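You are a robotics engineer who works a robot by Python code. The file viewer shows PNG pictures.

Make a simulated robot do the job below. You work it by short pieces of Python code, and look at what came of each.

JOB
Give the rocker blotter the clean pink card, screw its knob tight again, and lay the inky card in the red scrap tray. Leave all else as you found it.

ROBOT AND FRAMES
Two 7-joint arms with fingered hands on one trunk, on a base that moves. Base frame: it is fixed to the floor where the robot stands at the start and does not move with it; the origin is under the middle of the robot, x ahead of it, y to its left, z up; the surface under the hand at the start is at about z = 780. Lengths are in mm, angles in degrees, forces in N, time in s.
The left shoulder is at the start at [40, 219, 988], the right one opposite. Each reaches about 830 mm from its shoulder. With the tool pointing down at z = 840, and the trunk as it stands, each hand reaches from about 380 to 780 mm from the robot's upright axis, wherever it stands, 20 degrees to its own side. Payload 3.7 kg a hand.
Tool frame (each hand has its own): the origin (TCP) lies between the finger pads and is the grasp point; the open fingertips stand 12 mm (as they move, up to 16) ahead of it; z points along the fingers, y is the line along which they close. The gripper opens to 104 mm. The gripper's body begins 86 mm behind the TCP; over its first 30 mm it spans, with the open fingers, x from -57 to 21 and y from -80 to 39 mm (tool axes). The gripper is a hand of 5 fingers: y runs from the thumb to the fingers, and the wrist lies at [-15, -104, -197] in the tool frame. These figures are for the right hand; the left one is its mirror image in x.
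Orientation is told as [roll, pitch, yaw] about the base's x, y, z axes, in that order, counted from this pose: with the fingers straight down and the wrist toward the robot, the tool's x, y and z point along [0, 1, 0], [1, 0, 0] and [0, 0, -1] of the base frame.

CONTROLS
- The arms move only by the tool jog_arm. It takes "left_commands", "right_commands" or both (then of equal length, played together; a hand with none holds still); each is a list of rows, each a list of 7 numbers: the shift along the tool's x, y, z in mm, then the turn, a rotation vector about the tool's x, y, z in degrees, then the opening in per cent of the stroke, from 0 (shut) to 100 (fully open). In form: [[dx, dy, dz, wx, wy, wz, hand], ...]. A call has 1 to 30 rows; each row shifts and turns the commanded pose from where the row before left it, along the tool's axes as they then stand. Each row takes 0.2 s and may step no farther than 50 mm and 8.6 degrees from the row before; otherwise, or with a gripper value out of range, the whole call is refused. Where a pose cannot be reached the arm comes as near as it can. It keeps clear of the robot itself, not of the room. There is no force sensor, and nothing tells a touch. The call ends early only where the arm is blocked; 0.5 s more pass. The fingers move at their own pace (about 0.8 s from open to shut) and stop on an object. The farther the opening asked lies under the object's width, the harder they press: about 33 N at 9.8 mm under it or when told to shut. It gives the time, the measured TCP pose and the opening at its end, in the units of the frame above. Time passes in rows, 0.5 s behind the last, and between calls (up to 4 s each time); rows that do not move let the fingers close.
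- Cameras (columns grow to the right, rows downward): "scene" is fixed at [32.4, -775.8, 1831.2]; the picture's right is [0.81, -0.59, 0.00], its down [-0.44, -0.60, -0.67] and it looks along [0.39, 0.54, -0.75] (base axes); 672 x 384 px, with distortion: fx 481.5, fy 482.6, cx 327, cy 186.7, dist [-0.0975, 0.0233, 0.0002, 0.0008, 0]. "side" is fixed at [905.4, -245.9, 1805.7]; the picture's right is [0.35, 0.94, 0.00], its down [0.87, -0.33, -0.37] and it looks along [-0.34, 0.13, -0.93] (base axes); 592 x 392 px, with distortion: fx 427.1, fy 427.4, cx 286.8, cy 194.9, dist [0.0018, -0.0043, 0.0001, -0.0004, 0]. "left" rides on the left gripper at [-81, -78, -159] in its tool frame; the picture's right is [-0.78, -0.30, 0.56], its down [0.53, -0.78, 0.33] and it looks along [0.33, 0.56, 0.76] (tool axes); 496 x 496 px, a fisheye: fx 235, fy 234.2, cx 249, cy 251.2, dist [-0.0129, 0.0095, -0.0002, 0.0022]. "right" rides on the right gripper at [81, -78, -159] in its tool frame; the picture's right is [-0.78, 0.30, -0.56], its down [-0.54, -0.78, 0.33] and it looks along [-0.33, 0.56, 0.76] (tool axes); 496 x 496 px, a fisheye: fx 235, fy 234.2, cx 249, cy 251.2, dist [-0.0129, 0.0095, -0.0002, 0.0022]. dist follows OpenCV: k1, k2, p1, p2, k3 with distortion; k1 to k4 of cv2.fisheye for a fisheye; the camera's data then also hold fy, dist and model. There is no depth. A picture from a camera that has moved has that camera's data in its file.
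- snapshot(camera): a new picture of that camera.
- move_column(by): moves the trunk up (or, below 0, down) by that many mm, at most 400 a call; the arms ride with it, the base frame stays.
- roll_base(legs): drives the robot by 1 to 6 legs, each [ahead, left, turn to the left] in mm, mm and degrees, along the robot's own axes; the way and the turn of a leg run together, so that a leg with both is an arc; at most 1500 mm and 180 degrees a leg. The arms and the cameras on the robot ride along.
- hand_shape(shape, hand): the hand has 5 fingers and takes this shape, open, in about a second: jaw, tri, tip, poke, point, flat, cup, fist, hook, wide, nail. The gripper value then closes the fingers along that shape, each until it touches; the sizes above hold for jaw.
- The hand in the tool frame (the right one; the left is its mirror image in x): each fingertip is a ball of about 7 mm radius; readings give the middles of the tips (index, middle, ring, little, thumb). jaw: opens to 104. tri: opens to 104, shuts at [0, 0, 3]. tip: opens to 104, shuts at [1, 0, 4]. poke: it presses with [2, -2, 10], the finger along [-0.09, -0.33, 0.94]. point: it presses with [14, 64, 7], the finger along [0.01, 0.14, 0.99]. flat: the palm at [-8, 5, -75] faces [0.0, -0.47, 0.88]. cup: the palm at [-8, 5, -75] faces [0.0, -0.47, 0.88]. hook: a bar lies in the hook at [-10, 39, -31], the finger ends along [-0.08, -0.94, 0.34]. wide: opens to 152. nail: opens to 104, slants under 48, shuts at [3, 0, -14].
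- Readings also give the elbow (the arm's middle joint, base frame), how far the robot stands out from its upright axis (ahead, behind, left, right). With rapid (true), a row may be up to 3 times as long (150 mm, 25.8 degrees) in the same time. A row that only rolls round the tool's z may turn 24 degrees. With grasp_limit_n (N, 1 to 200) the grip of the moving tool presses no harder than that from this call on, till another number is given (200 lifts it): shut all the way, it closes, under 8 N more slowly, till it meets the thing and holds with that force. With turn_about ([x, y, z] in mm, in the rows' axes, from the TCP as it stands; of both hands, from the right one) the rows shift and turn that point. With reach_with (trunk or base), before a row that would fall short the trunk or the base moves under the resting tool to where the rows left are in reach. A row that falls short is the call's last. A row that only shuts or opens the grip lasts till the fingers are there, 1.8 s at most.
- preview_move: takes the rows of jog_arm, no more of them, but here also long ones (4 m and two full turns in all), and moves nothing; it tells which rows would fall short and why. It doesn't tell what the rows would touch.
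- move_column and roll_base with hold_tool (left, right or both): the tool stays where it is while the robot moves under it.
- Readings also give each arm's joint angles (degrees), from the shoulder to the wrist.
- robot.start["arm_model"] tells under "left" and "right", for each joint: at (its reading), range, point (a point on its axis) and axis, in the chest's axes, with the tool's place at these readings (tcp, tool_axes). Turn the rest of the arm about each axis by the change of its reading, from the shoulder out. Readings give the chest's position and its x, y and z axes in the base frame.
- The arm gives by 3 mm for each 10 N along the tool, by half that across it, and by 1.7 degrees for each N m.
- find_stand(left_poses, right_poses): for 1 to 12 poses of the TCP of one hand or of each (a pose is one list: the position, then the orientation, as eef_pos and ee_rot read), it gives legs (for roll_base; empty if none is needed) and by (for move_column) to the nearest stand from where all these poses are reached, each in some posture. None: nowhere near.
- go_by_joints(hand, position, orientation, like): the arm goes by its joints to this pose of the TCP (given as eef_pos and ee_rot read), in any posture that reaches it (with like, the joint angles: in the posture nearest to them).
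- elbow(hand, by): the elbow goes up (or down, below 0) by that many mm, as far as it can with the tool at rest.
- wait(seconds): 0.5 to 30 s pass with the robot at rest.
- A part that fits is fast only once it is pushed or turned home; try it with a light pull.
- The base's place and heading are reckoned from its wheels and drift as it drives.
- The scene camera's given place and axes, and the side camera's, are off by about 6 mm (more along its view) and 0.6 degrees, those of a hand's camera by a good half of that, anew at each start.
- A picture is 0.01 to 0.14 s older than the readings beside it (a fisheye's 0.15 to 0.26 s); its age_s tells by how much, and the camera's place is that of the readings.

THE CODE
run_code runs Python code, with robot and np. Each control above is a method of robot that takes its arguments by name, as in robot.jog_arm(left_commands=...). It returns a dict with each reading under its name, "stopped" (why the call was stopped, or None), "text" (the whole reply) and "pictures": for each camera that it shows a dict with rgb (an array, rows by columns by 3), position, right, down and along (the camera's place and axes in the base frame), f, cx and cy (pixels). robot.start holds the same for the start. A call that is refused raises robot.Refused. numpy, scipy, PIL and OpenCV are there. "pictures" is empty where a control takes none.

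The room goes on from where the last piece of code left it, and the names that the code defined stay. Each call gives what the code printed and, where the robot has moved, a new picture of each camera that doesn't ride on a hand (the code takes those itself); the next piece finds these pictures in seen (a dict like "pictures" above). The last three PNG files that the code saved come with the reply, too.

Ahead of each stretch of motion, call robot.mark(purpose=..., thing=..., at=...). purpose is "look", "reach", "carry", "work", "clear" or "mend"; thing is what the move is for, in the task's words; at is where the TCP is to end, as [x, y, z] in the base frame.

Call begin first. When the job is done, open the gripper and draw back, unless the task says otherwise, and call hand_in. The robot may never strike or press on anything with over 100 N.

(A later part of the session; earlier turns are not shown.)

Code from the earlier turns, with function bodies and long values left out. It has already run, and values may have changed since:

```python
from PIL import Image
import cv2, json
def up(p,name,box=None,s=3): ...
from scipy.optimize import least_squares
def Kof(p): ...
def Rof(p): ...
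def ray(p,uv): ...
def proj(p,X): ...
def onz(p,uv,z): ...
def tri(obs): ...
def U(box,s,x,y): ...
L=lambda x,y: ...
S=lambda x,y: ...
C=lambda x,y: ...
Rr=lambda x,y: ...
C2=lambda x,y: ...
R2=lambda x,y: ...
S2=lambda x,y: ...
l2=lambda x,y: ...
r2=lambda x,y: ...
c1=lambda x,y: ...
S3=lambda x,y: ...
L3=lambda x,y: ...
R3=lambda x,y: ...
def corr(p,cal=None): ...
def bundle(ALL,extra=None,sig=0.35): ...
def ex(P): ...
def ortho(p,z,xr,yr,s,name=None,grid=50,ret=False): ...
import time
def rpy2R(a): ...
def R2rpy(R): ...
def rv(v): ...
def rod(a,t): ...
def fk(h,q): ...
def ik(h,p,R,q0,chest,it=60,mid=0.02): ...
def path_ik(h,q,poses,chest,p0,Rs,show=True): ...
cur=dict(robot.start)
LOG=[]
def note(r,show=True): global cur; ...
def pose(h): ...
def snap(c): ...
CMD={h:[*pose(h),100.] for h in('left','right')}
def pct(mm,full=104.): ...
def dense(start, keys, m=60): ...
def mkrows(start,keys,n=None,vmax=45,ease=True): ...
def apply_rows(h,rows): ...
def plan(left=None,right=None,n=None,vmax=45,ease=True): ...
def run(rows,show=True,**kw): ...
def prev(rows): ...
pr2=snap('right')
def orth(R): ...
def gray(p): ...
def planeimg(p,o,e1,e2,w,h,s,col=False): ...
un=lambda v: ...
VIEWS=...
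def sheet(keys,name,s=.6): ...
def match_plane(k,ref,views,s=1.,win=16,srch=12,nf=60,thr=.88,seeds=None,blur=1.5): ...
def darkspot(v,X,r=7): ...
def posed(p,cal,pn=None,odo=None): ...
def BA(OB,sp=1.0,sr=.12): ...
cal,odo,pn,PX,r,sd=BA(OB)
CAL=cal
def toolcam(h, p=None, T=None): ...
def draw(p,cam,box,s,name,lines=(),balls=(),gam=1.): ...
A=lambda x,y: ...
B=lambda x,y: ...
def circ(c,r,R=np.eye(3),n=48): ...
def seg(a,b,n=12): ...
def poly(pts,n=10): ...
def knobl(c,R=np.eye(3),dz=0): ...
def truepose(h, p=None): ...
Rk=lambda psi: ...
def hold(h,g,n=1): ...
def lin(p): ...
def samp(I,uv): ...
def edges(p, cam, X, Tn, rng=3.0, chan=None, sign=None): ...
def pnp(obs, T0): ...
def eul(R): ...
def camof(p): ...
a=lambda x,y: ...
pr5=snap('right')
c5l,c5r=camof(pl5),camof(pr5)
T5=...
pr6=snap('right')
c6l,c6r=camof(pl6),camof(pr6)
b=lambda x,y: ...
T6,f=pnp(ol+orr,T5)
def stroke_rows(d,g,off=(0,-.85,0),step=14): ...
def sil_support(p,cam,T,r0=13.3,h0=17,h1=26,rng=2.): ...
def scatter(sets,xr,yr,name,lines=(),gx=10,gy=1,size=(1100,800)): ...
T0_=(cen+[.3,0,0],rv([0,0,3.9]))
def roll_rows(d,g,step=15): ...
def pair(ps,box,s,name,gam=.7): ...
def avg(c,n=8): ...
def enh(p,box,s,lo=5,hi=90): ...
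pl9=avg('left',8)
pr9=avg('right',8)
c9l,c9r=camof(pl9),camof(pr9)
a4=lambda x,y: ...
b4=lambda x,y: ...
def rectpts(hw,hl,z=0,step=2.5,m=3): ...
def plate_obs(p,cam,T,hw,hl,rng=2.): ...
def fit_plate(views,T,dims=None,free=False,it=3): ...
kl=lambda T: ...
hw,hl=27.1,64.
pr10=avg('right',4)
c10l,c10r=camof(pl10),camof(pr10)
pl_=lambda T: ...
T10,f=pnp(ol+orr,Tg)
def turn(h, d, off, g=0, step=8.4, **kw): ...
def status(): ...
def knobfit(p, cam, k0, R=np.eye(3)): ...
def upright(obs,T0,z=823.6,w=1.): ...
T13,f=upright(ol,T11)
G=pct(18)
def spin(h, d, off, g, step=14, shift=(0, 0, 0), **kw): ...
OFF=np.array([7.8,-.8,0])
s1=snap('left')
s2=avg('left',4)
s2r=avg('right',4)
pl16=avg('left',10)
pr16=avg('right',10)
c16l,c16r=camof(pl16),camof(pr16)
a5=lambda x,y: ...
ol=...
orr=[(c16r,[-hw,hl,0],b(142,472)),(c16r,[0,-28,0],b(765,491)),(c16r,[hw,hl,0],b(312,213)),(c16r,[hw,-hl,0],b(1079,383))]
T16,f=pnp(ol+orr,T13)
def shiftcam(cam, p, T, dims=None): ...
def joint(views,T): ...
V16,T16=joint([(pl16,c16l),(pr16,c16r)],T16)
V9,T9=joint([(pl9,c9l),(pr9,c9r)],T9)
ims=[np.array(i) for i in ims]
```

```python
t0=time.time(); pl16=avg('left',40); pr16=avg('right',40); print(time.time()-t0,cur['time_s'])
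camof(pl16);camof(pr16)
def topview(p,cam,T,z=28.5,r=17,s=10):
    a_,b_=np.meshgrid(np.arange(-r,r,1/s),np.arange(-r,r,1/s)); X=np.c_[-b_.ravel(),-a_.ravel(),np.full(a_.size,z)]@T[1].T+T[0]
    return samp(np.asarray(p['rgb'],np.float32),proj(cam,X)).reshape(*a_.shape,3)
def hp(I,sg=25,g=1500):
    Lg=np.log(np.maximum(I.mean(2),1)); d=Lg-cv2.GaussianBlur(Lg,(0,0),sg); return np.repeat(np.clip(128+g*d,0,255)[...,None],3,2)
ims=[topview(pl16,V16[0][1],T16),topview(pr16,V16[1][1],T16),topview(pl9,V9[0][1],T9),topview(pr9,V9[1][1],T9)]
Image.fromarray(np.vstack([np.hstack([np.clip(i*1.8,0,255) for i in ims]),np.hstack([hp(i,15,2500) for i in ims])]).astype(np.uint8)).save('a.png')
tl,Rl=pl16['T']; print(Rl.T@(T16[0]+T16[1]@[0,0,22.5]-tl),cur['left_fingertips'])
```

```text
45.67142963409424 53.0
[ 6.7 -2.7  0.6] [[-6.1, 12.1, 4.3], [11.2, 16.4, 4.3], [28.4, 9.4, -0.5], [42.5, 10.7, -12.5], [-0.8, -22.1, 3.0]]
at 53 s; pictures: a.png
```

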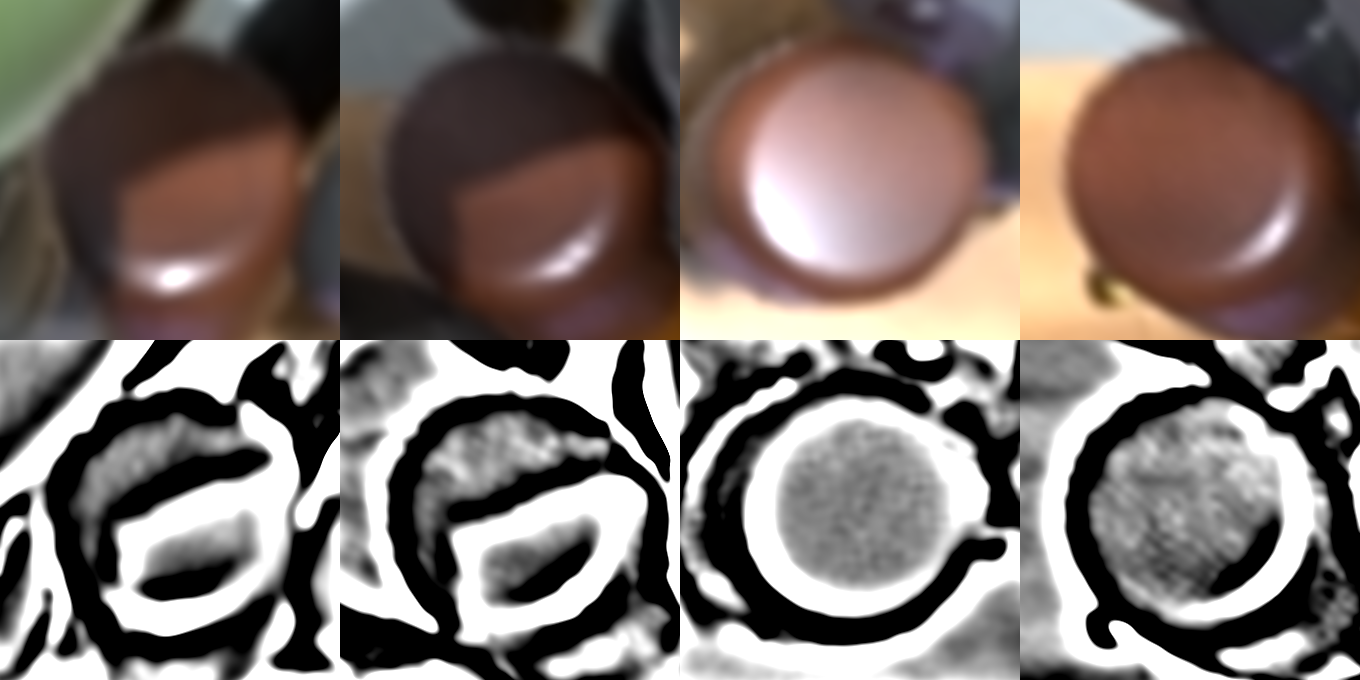

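```python
kn=T16[0]+T16[1]@[0,0,22.5]; print(kn,pl16['T'][0],CMD['left'][0])
CMD['left'][0]=(CMD['left'][0]+2*pl16['T'][0])/3
OFF=np.array([3.7,-.5,0]); pk=kn+[0,0,3.2]-Rk(-78)@OFF
rows={'left':hold('left',pct(36))}
rows['left']+=mkrows([CMD['left'][0],CMD['left'][1],pct(36)],[(pk,Rk(-78),pct(38))])+hold('left',0)
rows['right']=hold('right',0,len(rows['left']))
robot.mark(purpose='mend',thing='blotter knob',at=[float(x) for x in pk])
r=run(rows,grasp_limit_n=200); status(); s0=snap('left'); s0r=snap('right')
robot.mark(purpose='work',thing='loosen the blotter knob',at=[float(x) for x in pk])
run({'left':turn('left',24,OFF,0)},show=False); status(); s1=snap('left'); s1r=snap('right')
pair([s0,s1],(200,240,340,400),5,'a.png'); pair([s0r,s1r],(130,200,270,360),5,'b.png')
```

```text
[544.7 148.5 847. ] [541.6 142.  847.7] [541.  144.2 847.9]
t 56.4 stopped: None
  left [542.5, 148.2, 851.1] [-0.1, -0.1, -77.8] open 21.7 q [ 101.   42. -103.  114.  101.  -45.   -9.]
  right [548.8, 116.3, 806.9] [41.9, 0.0, 7.1] open 40.5 q [  46.   41.  -62.  126. -142.   57.  -95.]
  err left [1.3 1.  0.9] [-0.1  0.1  0.2]
  err right [ 0.1  0.4 -0.1] [-0.1 -0.   0.1]
 t 56.4 psi -77.8 Lerr [1.3 1.  0.9] [-0.1  0.1  0.2] Rerr [ 0.1  0.4 -0.1] [-0.1 -0.   0.1]
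    L [[-5.5, 13.4, 3.6], [11.2, 16.4, 4.3], [28.4, 9.4, -0.5], [-0.3, -23.2, 2.5]] R [[7.5, 30.7, 3.5], [-9.2, 29.8, 3.8], [0.9, -32.3, 3.5]]
 t 57.5 psi -54.1 Lerr [-0.8 -0.6  1. ] [-0.4  0.3 -0.1] Rerr [1.3 2.7 2.5] [0.1 0.  0.1]
    L [[-6.0, 4.0, 0.9], [11.7, 12.7, 2.9], [28.4, 9.4, -0.5], [-5.9, -4.7, -2.2]] R [[7.5, 30.7, 3.5], [-9.2, 29.8, 3.8], [2.9, -32.3, 3.0]]
at 58 s; pictures: scene, side, a.png, b.png
```

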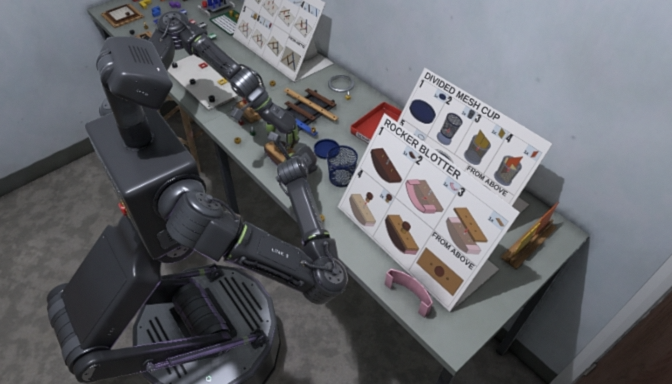

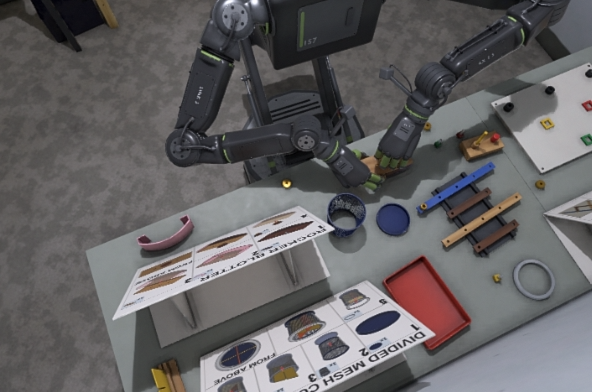

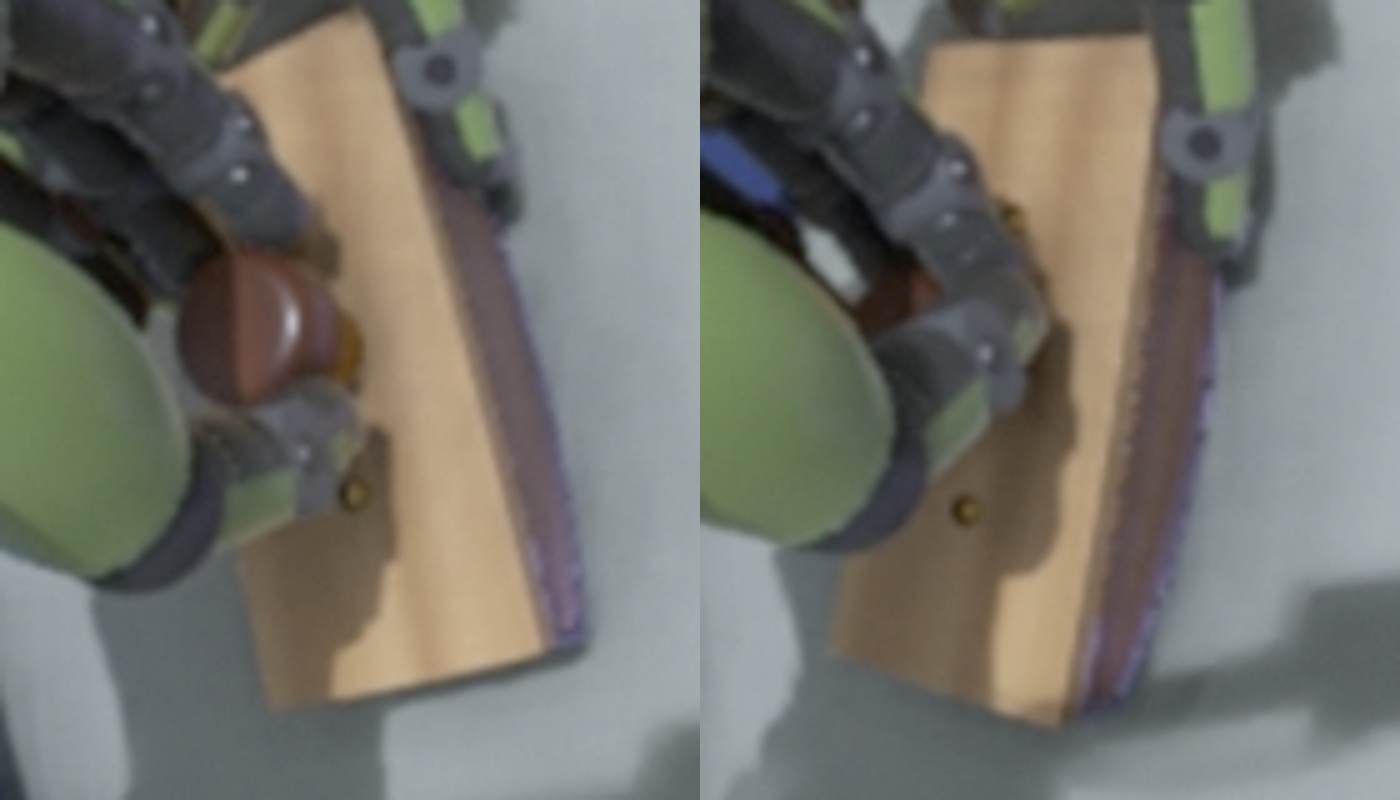

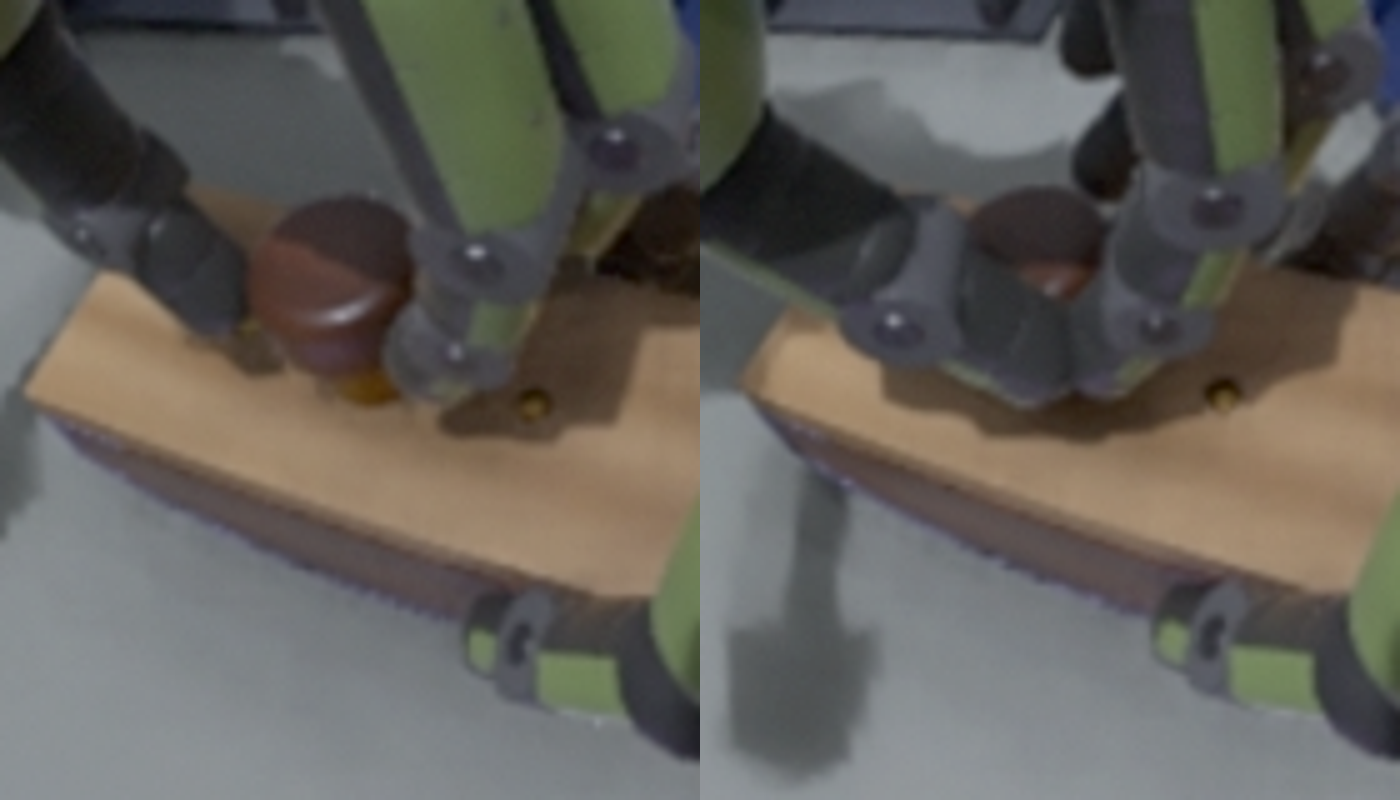

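```python
def pinfit(p,cam,T,u):
    # centre of the dark ring round a pin, on the plate's plane
    I=topview(p,cam,(T[0]+T[1]@[0,u,0],T[1]),z=0,r=6,s=10); g=np.log(np.maximum(I[...,0],1))
    yy,xx=np.mgrid[-25:26,-25:26]/10; rr=np.hypot(xx,yy); best=None
    ring=np.exp(-((np.hypot(*np.mgrid[-40:41,-40:41])/10-2.1)/.6)**2); out=np.exp(-((np.hypot(*np.mgrid[-40:41,-40:41])/10-3.6)/.4)**2)
    K=(out/out.sum()-ring/ring.sum()).astype(np.float32); c=cv2.matchTemplate(g.astype(np.float32),K,cv2.TM_CCORR); iy,ix=np.unravel_index(c.argmax(),c.shape)
    return np.array([-(iy+40-60)/10,u-(ix+40-60)/10])
def collar(p,cam,T):
    c=T[1].T@(cam['position']-T[0]); az=np.arctan2(c[1],c[0]); zen=np.degrees(np.arctan2(np.hypot(c[0],c[1]),c[2]))
    rs=np.arange(3,14,.05); prof=[]
    for d in np.radians(np.arange(-20,21,5)):
        X=np.c_[rs*np.cos(az+d),rs*np.sin(az+d),0*rs]@T[1].T+T[0]; prof.append(samp(np.asarray(p['rgb'],np.float32),proj(cam,X)))
    return rs,np.mean(prof,0),zen,np.degrees(az)
data=[]
for nm,p,cam,T in [('r1',VIEWS['r1'],posed(VIEWS['r1'],CAL,pn['r1'],odo),T0_),('r2',pr2,posed(pr2,CAL,pn['r2'],odo),T0_),('r5',pr5,c5r,T5),('r6',pr6,c6r,T6),('r9',pr9,V9[1][1],T9),('r10',pr10,c10r,T10),('r16',pr16,V16[1][1],T16)]:
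    cam=shiftcam(cam,p,T); pin=pinfit(p,cam,T,-28); T_=(T[0]+T[1]@np.r_[pin-[0,-28],0],T[1])
    rs,pr,zen,az=collar(p,cam,T_); bl=pr[:,2]; lo=bl[(rs>5)&(rs<8.5)].min(); hi=np.median(bl[(rs>10.5)&(rs<11.5)])
    i=np.where((bl>(lo+hi)/2)&(rs>7))[0][0]; print(nm,'pin',pin.round(2),'zen %.0f az %.0f'%(zen,az),'edge %.2f'%rs[i],round(lo),round(hi))
    data.append(np.clip(topview(p,cam,T_,z=0,r=17,s=10)*1.6,0,255))
data.append(data[0]*0); Image.fromarray(np.vstack([np.hstack(data[:4]),np.hstack(data[4:])]).astype(np.uint8)).save('a.png')
```

```text
r1 pin [  0.7 -27.4] zen 41 az -115 edge 9.10 6 51
r2 pin [  1.6 -26. ] zen 39 az -129 edge 9.55 6 18
r5 pin [  0.4 -27.3] zen 35 az -137 edge 8.65 4 37
r6 pin [  0.1 -27.8] zen 37 az -137 edge 9.05 2 27
r9 pin [  0.1 -27.8] zen 33 az -127 edge 8.80 4 32
r10 pin [  0.5 -27.8] zen 37 az -140 edge 9.20 2 14
r16 pin [  0.4 -27.7] zen 36 az -136 edge 9.00 3 47
at 58 s; pictures: a.png
```

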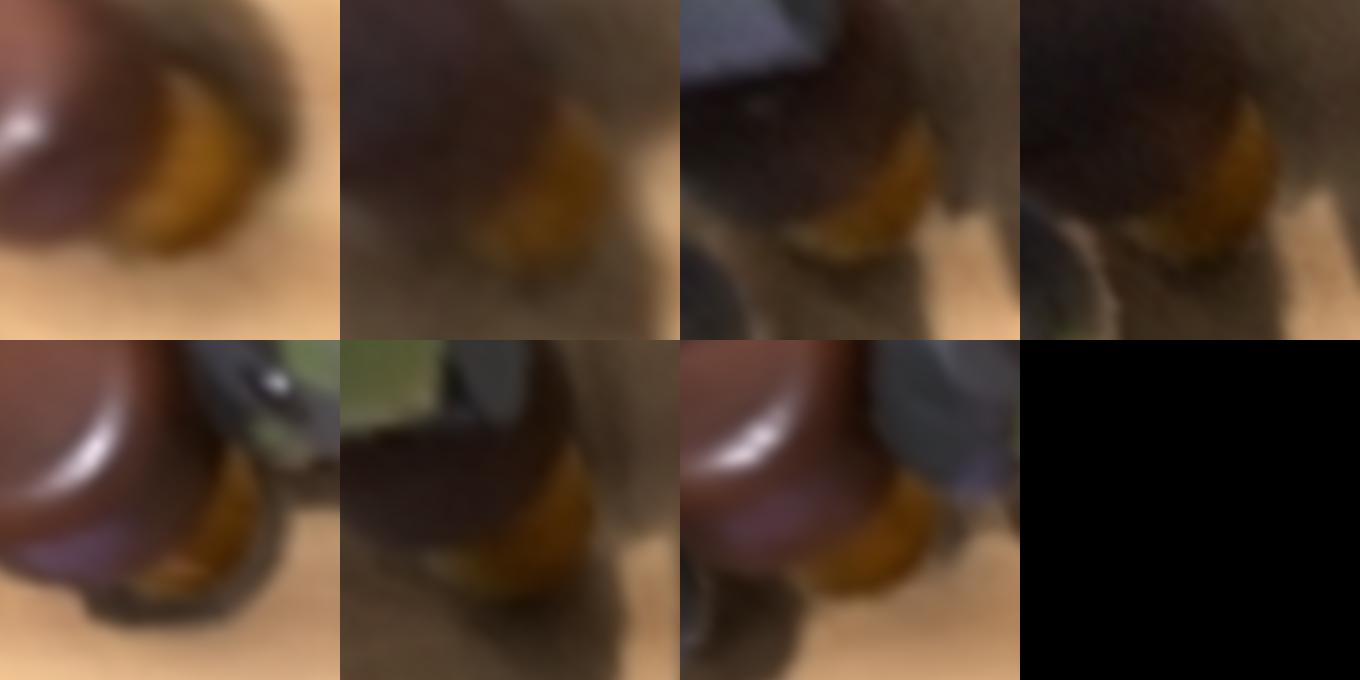

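```python
robot.mark(purpose='mend',thing='blotter knob',at=[545,149,885])
p0=CMD['left'][0]
rows={'left':hold('left',pct(36))}
rows['left']+=mkrows([p0,CMD['left'][1],pct(36)],[(p0+[0,0,20],Rk(-72),pct(42)),([545,149,884],Rk(-165),pct(60))])
r=run(rows)
r=note(robot.hand_shape(shape='tri',hand='left'),False); CMD['left'][2]=100.; status()
pl17=avg('left',4); pr17=avg('right',4); c17l,c17r=camof(pl17),camof(pr17)
draw(pl17,c17l,(200,220,380,400),6,'a.png',lines=pl_(T16),gam=.8); draw(pr17,c17r,(110,200,290,380),6,'b.png',lines=pl_(T16),gam=.8)
```

```text
t 62.1 stopped: None
  left [544.5, 148.6, 884.2] [0.2, -0.1, -165.2] open 60.2 q [  93.   18.  -88.   77.  129. -102. -101.]
  right [547.8, 117.2, 806.3] [41.9, 0.1, 7.1] open 39.7 q [  46.   41.  -62.  126. -142.   57.  -95.]
  err left [-0.5 -0.4  0.2] [-0.2  0.  -0.2]
 t 63.0 psi -165.1 Lerr [-0.5 -0.7  0.4] [-0.2  0.1 -0.1] Rerr [-0.8  1.1 -0.9] [-0.1  0.1  0.1]
    L [[-9.2, 57.2, 2.9], [8.9, 59.5, 4.1], [25.2, -8.8, -51.1], [0.2, -59.2, 2.7]] R [[9.4, 30.6, 3.7], [-9.0, 31.3, 4.5], [-0.8, -31.7, 3.5]]
at 63 s; pictures: scene, side, a.png, b.png
```

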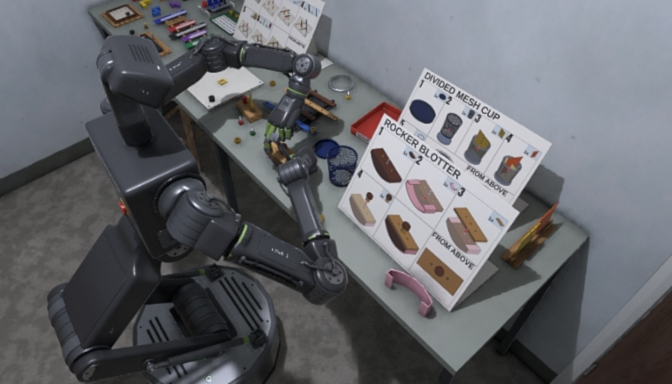

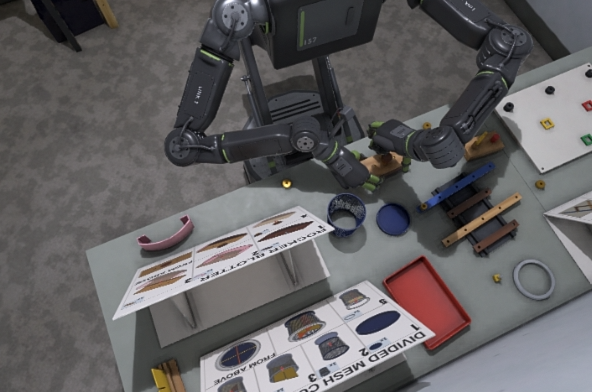

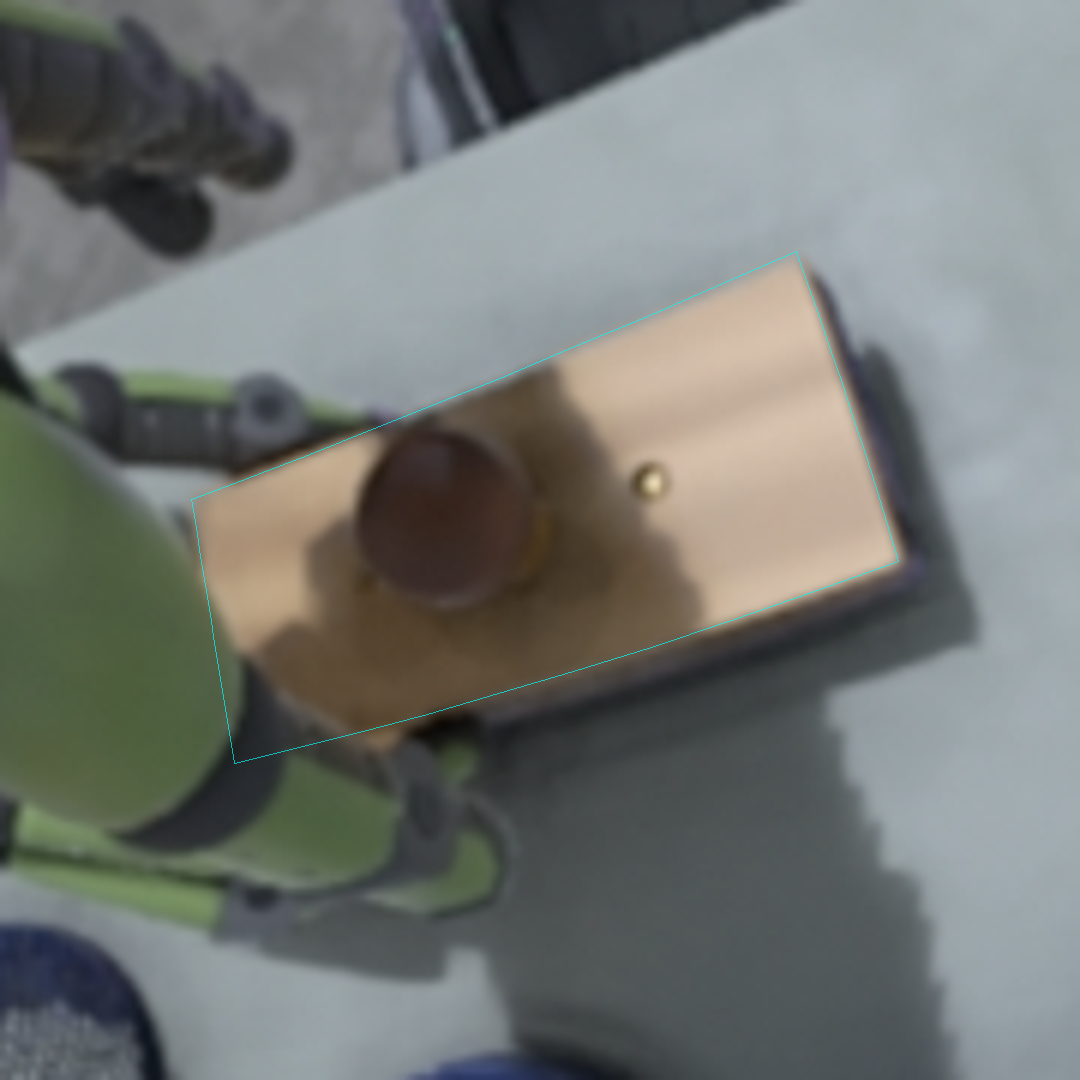

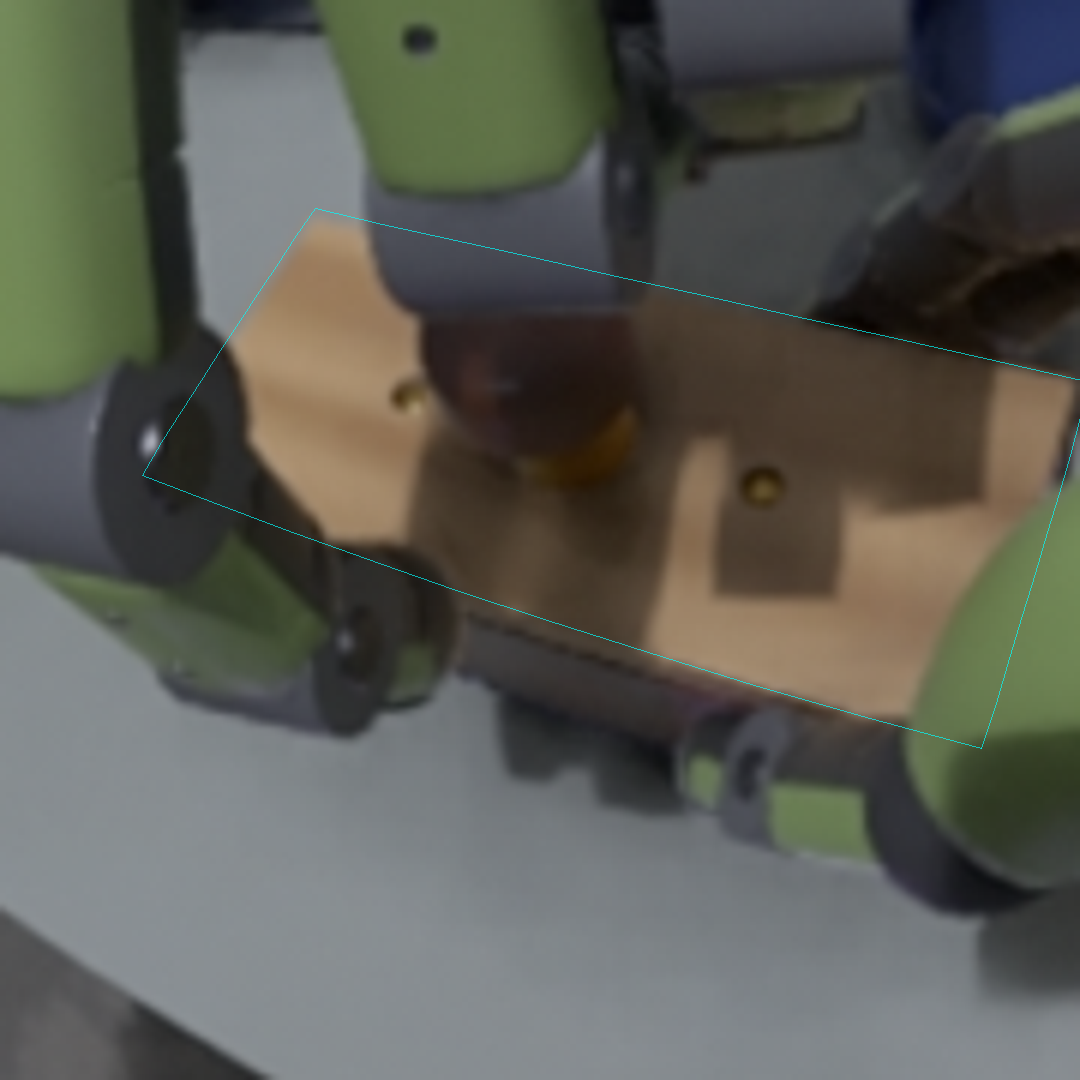

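```python
V17,T17=joint([(pl17,c17l),(pr17,c17r)],T16); print(T17[0],eul(T17[1]))
kn,e,n=knobfit(pl17,c17l,T17[0]+T17[1]@[0,0,22.5]); print(kn,T17[0]+T17[1]@[0,0,22.5],e,n,pl17['T'][0],CMD['left'][0])
CMD['left'][0]=(CMD['left'][0]+pl17['T'][0])/2
kx=kn[:2]-(Rk(-165)@[0,.5,0])[:2]; G=pct(7)
robot.mark(purpose='reach',thing='blotter knob',at=[float(kx[0]),float(kx[1]),862])
rows=plan(left=[([*kx,872],Rk(-165),G)],n=4); rows['left']=[r[:6]+[G] for r in rows['left']]
r=run(rows); status(); s0=avg('left',2)
rows=plan(left=[([*kx,863],Rk(-165),G),([*kx,851],Rk(-165),G)],vmax=6)
r=run(rows); status(); s1=avg('left',2); s1r=avg('right',2)
pair([s0,s1],(200,240,340,400),5,'a.png'); up(s1r,'b.png',(110,200,290,380),6)
```

```text
[544.5 149.3 823.7] [-0.1  0.7  5.5]
[544.1 149.3 846.2] [544.7 149.4 846.2] 0.2204580009264334 37 [544.3 148.6 883.1] [545. 149. 884.]
t 65.1 stopped: None
  left [546.8, 149.2, 871.6] [0.2, -0.1, -165.1] open 8.8 q [  92.   18.  -88.   77.  128. -101. -101.]
  right [547.9, 117.1, 806.1] [41.9, 0.1, 7.1] open 39.7 q [  46.   41.  -62.  126. -142.   57.  -95.]
  err left [ 2.3 -0.3 -0.4] [-0.2  0.  -0.1]
 t 65.1 psi -165.1 Lerr [ 2.3 -0.3 -0.4] [-0.2  0.  -0.1] Rerr [-0.8  1.2 -0.9] [-0.1  0.1  0.1]
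    L [[-8.5, 6.3, 2.2], [8.6, 5.2, 1.0], [25.4, -6.9, -56.8], [-1.2, -3.6, -0.2]] R [[9.4, 30.6, 3.7], [-9.0, 31.3, 4.5], [-0.8, -31.7, 3.5]]
t 66.6 stopped: None
  left [544.9, 149.3, 863.2] [0.6, -0.2, -165.3] open 7.1 q [  91.   18.  -89.   77.  127. -100. -102.]
  right [547.4, 117.2, 806.0] [42.0, -0.2, 7.1] open 40.0 q [  46.   41.  -62.  126. -142.   56.  -96.]
  err left [ 0.4 -0.2 12.2] [-0.6  0.  -0.3]
 t 66.6 psi -165.3 Lerr [ 0.4 -0.2 12.2] [-0.6  0.  -0.3] Rerr [-1.3  1.3 -1. ] [ 0.  -0.2  0.1]
    L [[-8.9, 10.9, 4.0], [8.8, 9.6, 2.8], [25.4, -7.6, -55.8], [0.5, -12.1, 2.9]] R [[7.8, 31.7, 3.8], [-9.1, 29.5, 4.5], [1.3, -32.2, 3.0]]
at 67 s; pictures: scene, side, a.png, b.png
```

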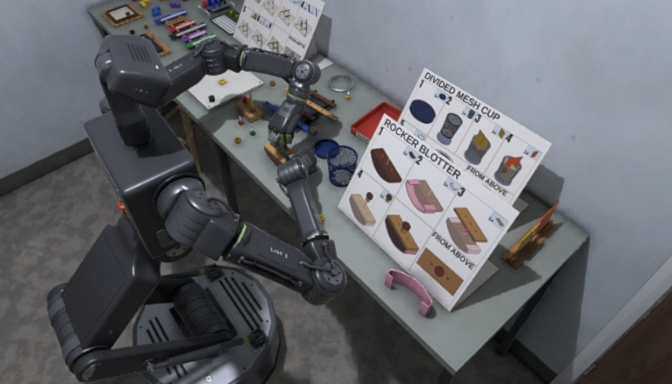

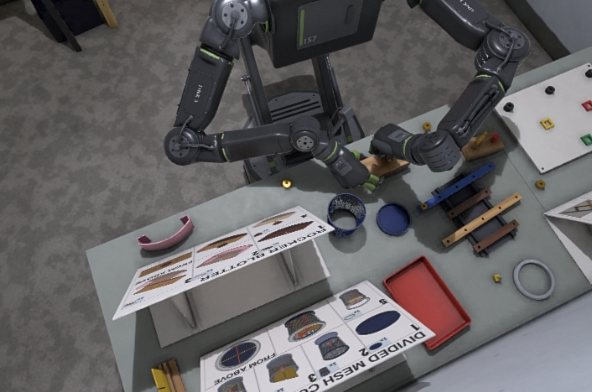

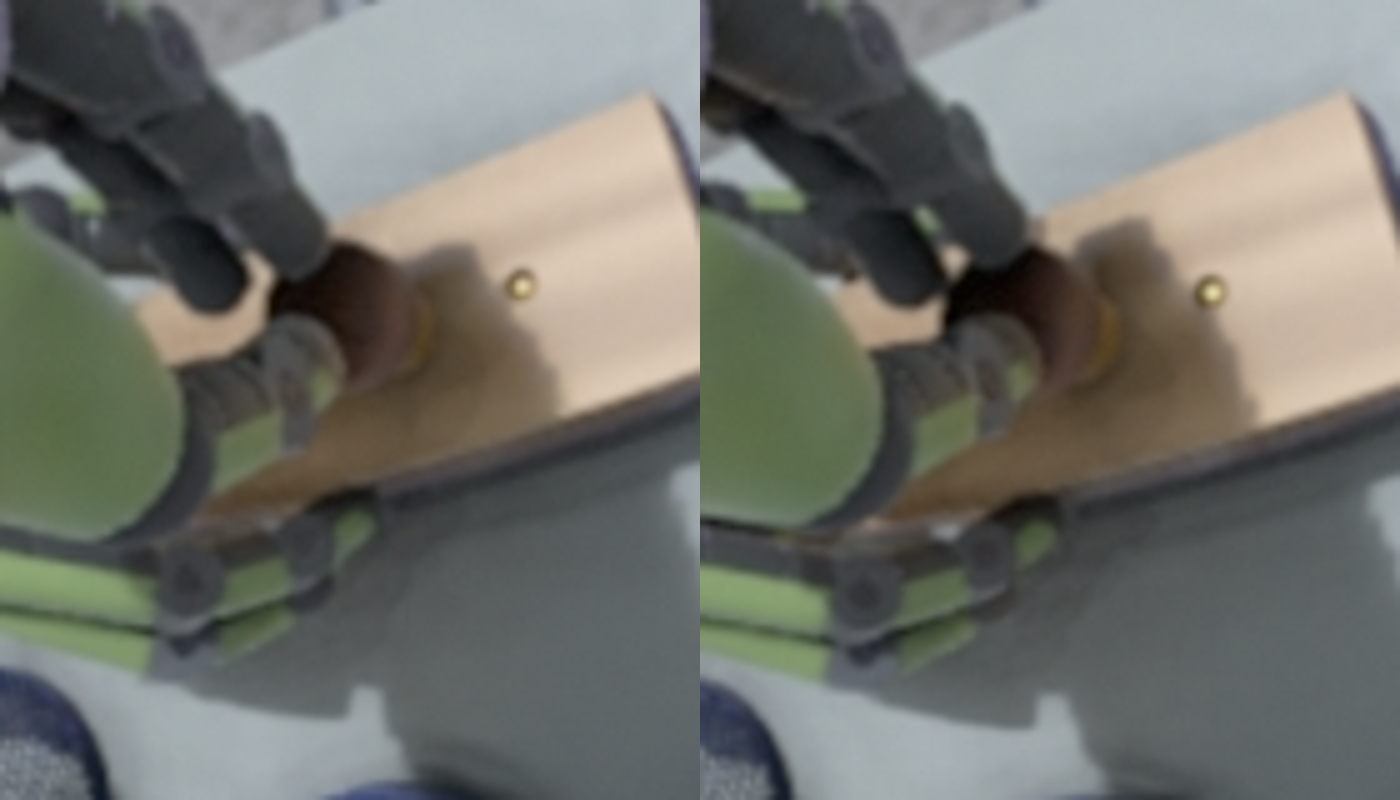

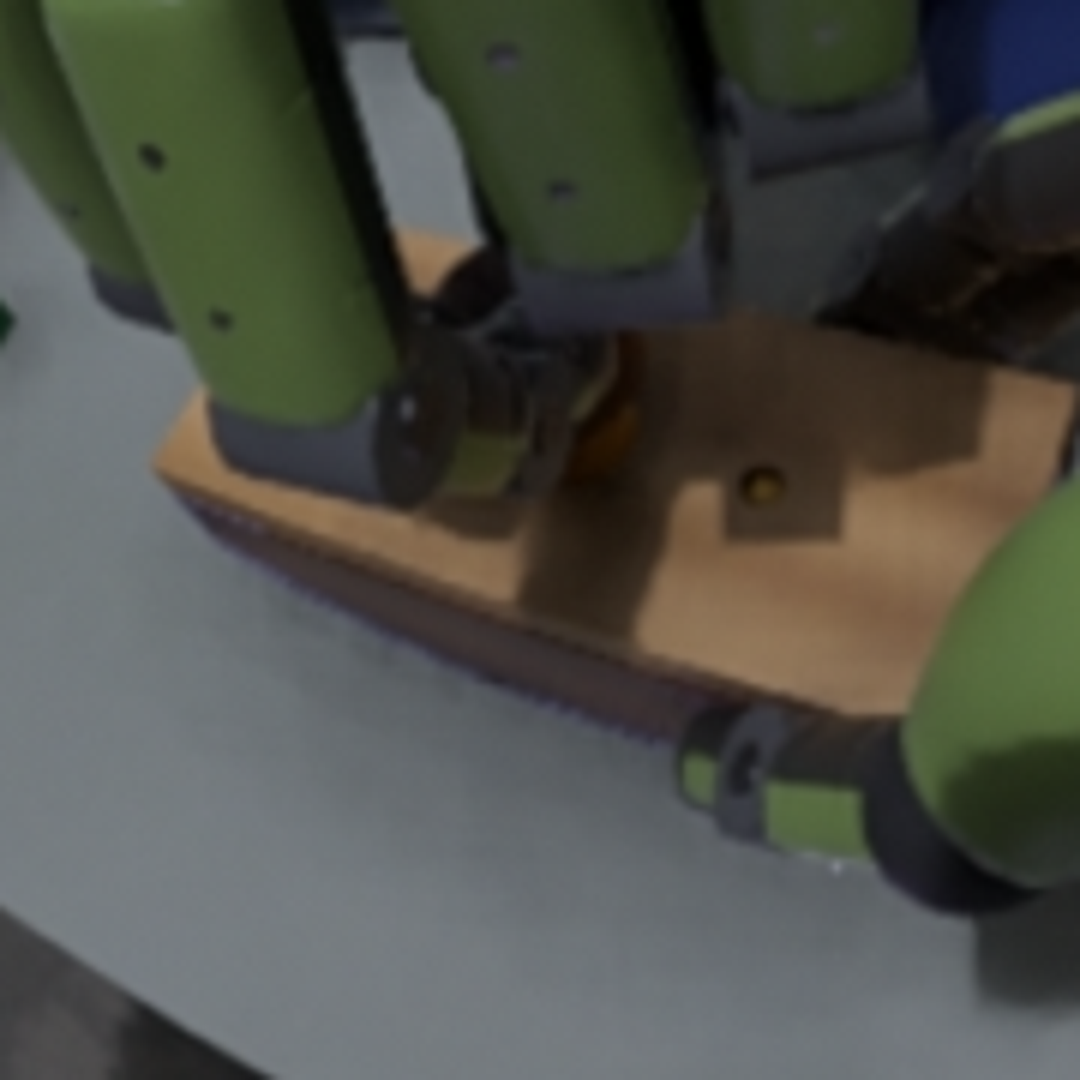

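```python
def plateyaw(pr,T):
    c=camof(pr); T2=fit_plate([(pr,c)],T)[0]; return T2
robot.mark(purpose='work',thing='loosen the blotter knob',at=[544.5,149.5,863])
seq=[s1]; seqr=[s1r]
for d in (20,25):
    run({'left':roll_rows(d,G,13)},show=False); status(); seq.append(avg('left',2)); seqr.append(avg('right',2))
pair(seq,(215,240,335,360),4,'a.png'); pair(seqr,(125,220,295,340),3,'b.png')
```

```text
t 67.5 psi -145.4 Lerr [-2.1 -1.2 11.8] [-0.6 -0.2 -0.4] Rerr [-1.2  1.4 -0.8] [ 0.  -0.2  0.1]
    L [[-9.0, 9.9, 3.2], [8.8, 9.6, 2.8], [25.4, -7.6, -55.8], [3.7, -13.8, 2.0]] R [[7.8, 31.7, 3.8], [-9.1, 29.5, 4.5], [-0.3, -32.0, 3.0]]
 t 68.5 psi -120.3 Lerr [-0.2  1.3 11.6] [-0.4  0.  -0.3] Rerr [-1.   1.3 -0.9] [ 0.  -0.1  0.2]
    L [[-8.9, 7.7, 2.7], [8.9, 5.0, 0.3], [24.2, -6.3, -64.3], [7.3, -9.8, 1.1]] R [[7.8, 31.7, 3.8], [-9.1, 29.5, 4.5], [-0.3, -32.0, 3.0]]
at 68 s; pictures: scene, side, a.png, b.png
```

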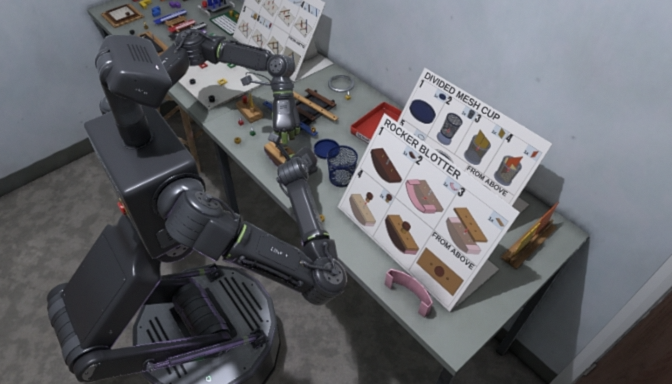

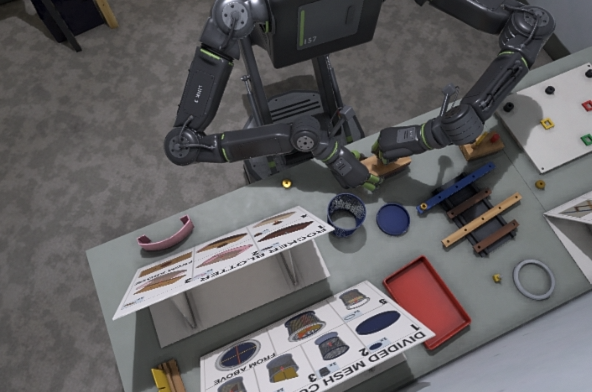

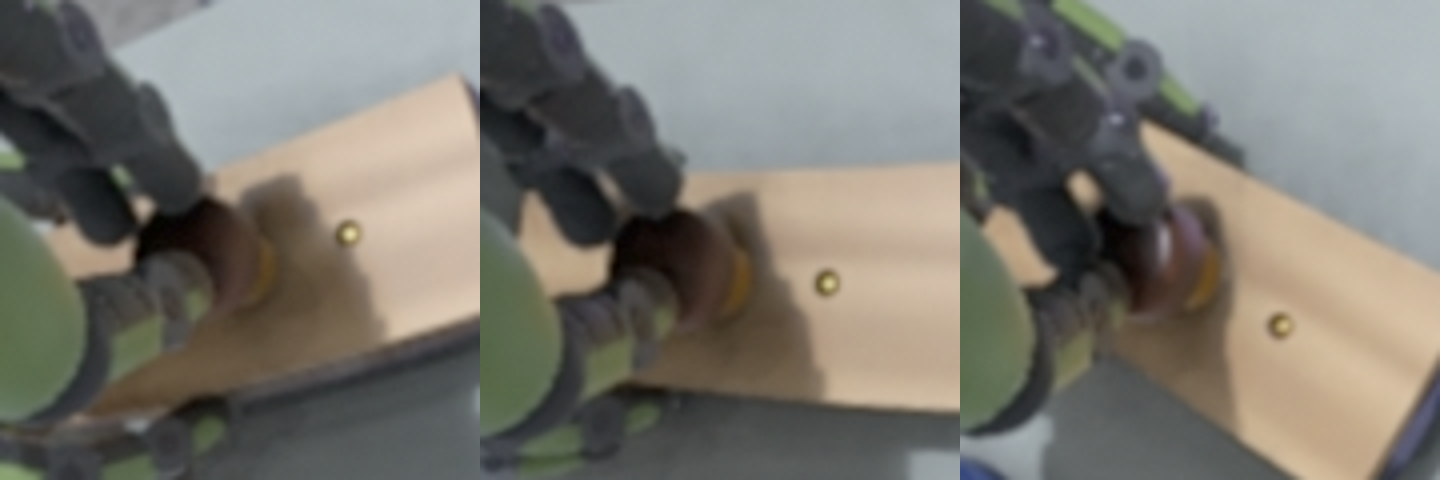

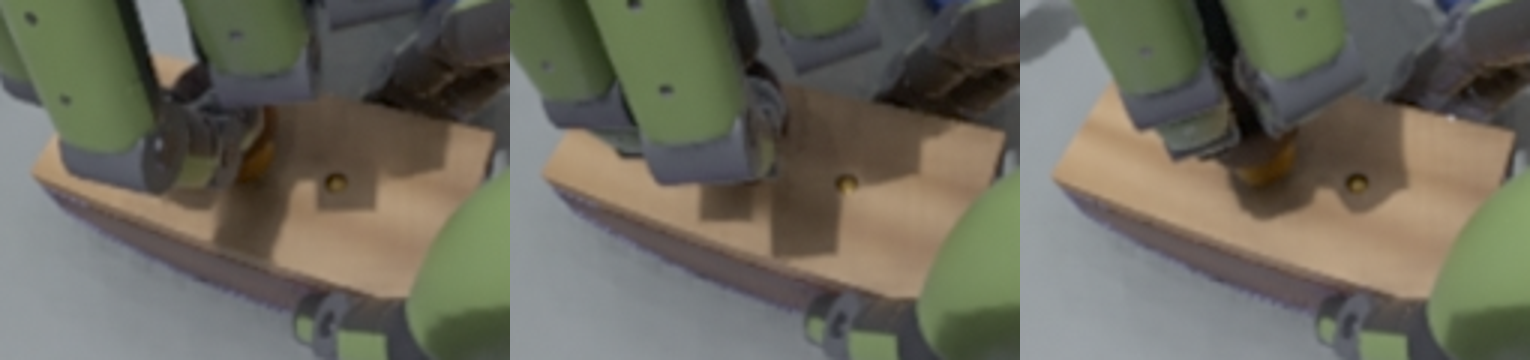

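```python
seq=[seq[-1]]; seqr=[seqr[-1]]
run({'left':[[0,0,4,0,0,0,G]]+roll_rows(30,G,15)},show=False); status(); seq.append(avg('left',2)); seqr.append(avg('right',2))
if abs(cur['left_eef_pos'][2]-863)<3:
    run({'left':roll_rows(45,G,15)},show=False); status(); seq.append(avg('left',4)); seqr.append(avg('right',4))
pair(seq,(215,240,335,360),4,'a.png'); pair(seqr,(125,220,295,340),3,'b.png')
```

```text
t 69.6 psi -90.3 Lerr [ 0.3 -0.9 14.3] [-0.7 -0.5 -0.3] Rerr [-1.1  1.5 -0.6] [-0.  0.  0.]
    L [[-9.0, 6.2, 2.9], [9.0, 5.9, 0.3], [24.8, -5.2, -60.6], [6.7, -12.3, 2.7]] R [[7.3, 31.4, 4.3], [-9.1, 30.6, 4.0], [-0.3, -32.0, 3.0]]
 t 70.7 psi -45.4 Lerr [ 0.8 -1.7 14.5] [-0.8 -1.1 -0.4] Rerr [-1.2  1.7 -0.4] [0.  0.  0.1]
    L [[-9.3, 4.6, 4.1], [9.2, 4.7, -0.3], [26.7, -4.4, -64.8], [11.3, -9.1, 0.4]] R [[7.5, 30.5, 3.6], [-9.1, 30.6, 4.0], [-0.3, -32.0, 3.0]]
at 71 s; pictures: scene, side, a.png, b.png
```

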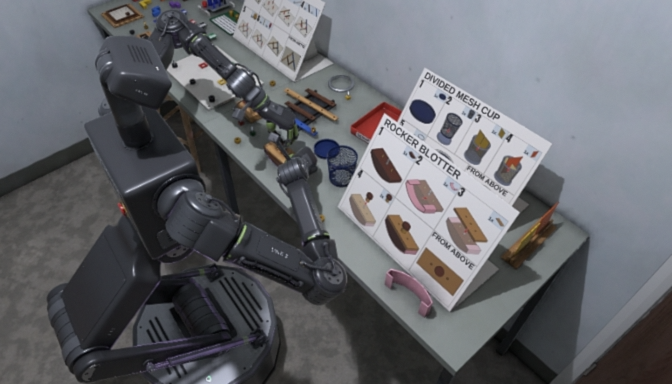

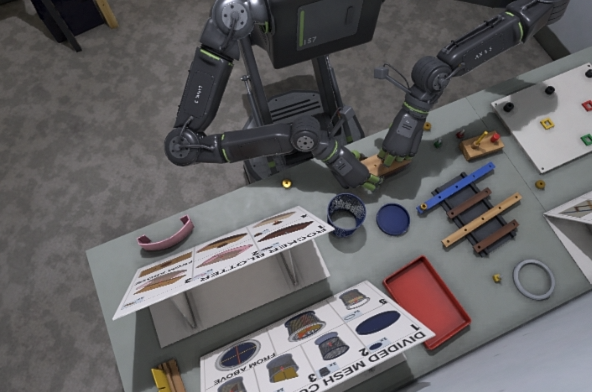

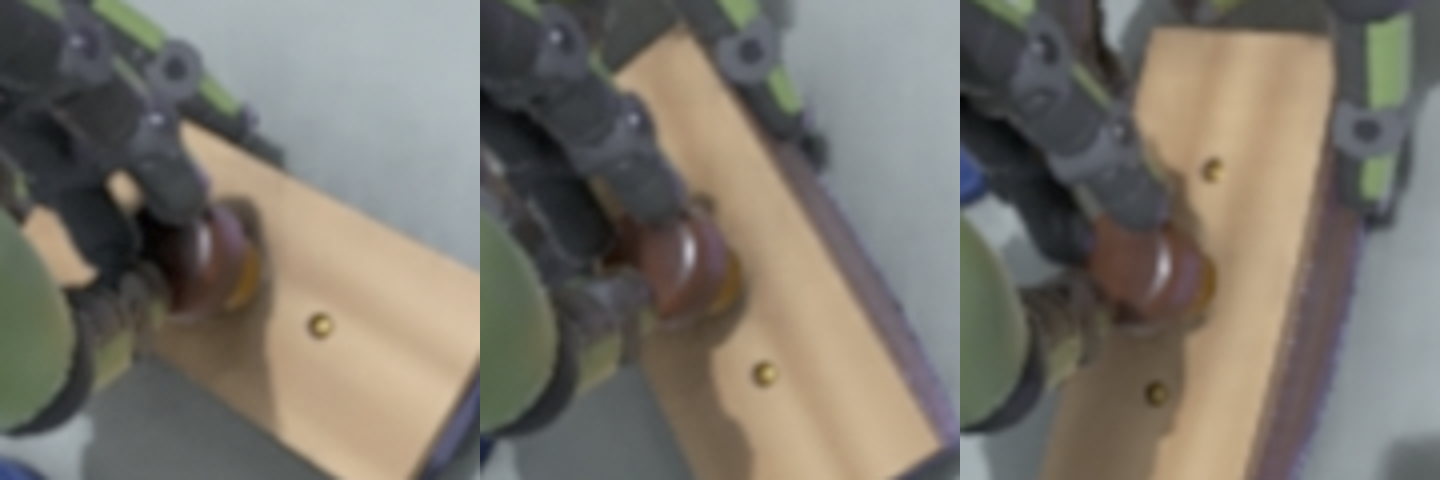

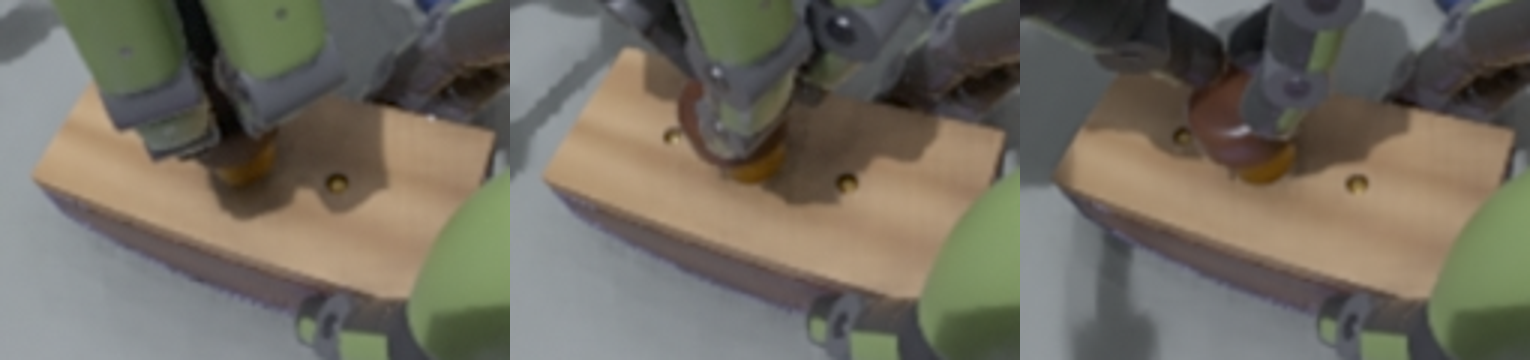

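```python
pr18=avg('right',12)
def collar_edge(p,T,show=None):
    cam=shiftcam(toolcam('right',p,pr17['T']),p,T); pin=pinfit(p,cam,T,-28); T_=(T[0]+T[1]@np.r_[pin-[0,-28],0],T[1])
    rs,pr,zen,az=collar(p,cam,T_); q=pr[:,2]/pr[:,0]; lo=q[(rs>5)&(rs<8.5)].min(); hi=np.median(q[(rs>10.5)&(rs<11.5)])
    bl=pr[:,2]; lo2=bl[(rs>5)&(rs<8.5)].min(); hi2=np.median(bl[(rs>10.5)&(rs<11.5)])
    i=np.where((q>(lo+hi)/2)&(rs>7))[0][0]; j=np.where((bl>(lo2+hi2)/2)&(rs>7))[0][0]
    print('pin',pin.round(2),'edge %.2f %.2f'%(rs[i],rs[j]),round(hi2)); return np.clip(topview(p,cam,T_,z=0,r=17,s=10)*1.6,0,255)
ims=[collar_edge(p,T17) for p in (pr16,pr17,seqr[0],seqr[1],pr18)]
Image.fromarray(np.hstack(ims[1:]).astype(np.uint8)).save('a.png')
pair([pr17,pr18],(170,235,250,300),9,'b.png')
```

```text
pin [ -0.3 -28.2] edge 8.35 8.75 47
pin [  0.2 -27.8] edge 9.20 9.30 11
pin [  0.  -27.8] edge 9.25 9.45 11
pin [  0.  -27.6] edge 8.50 8.75 34
pin [  0.  -27.8] edge 8.30 8.65 53
at 71 s; pictures: a.png, b.png
```

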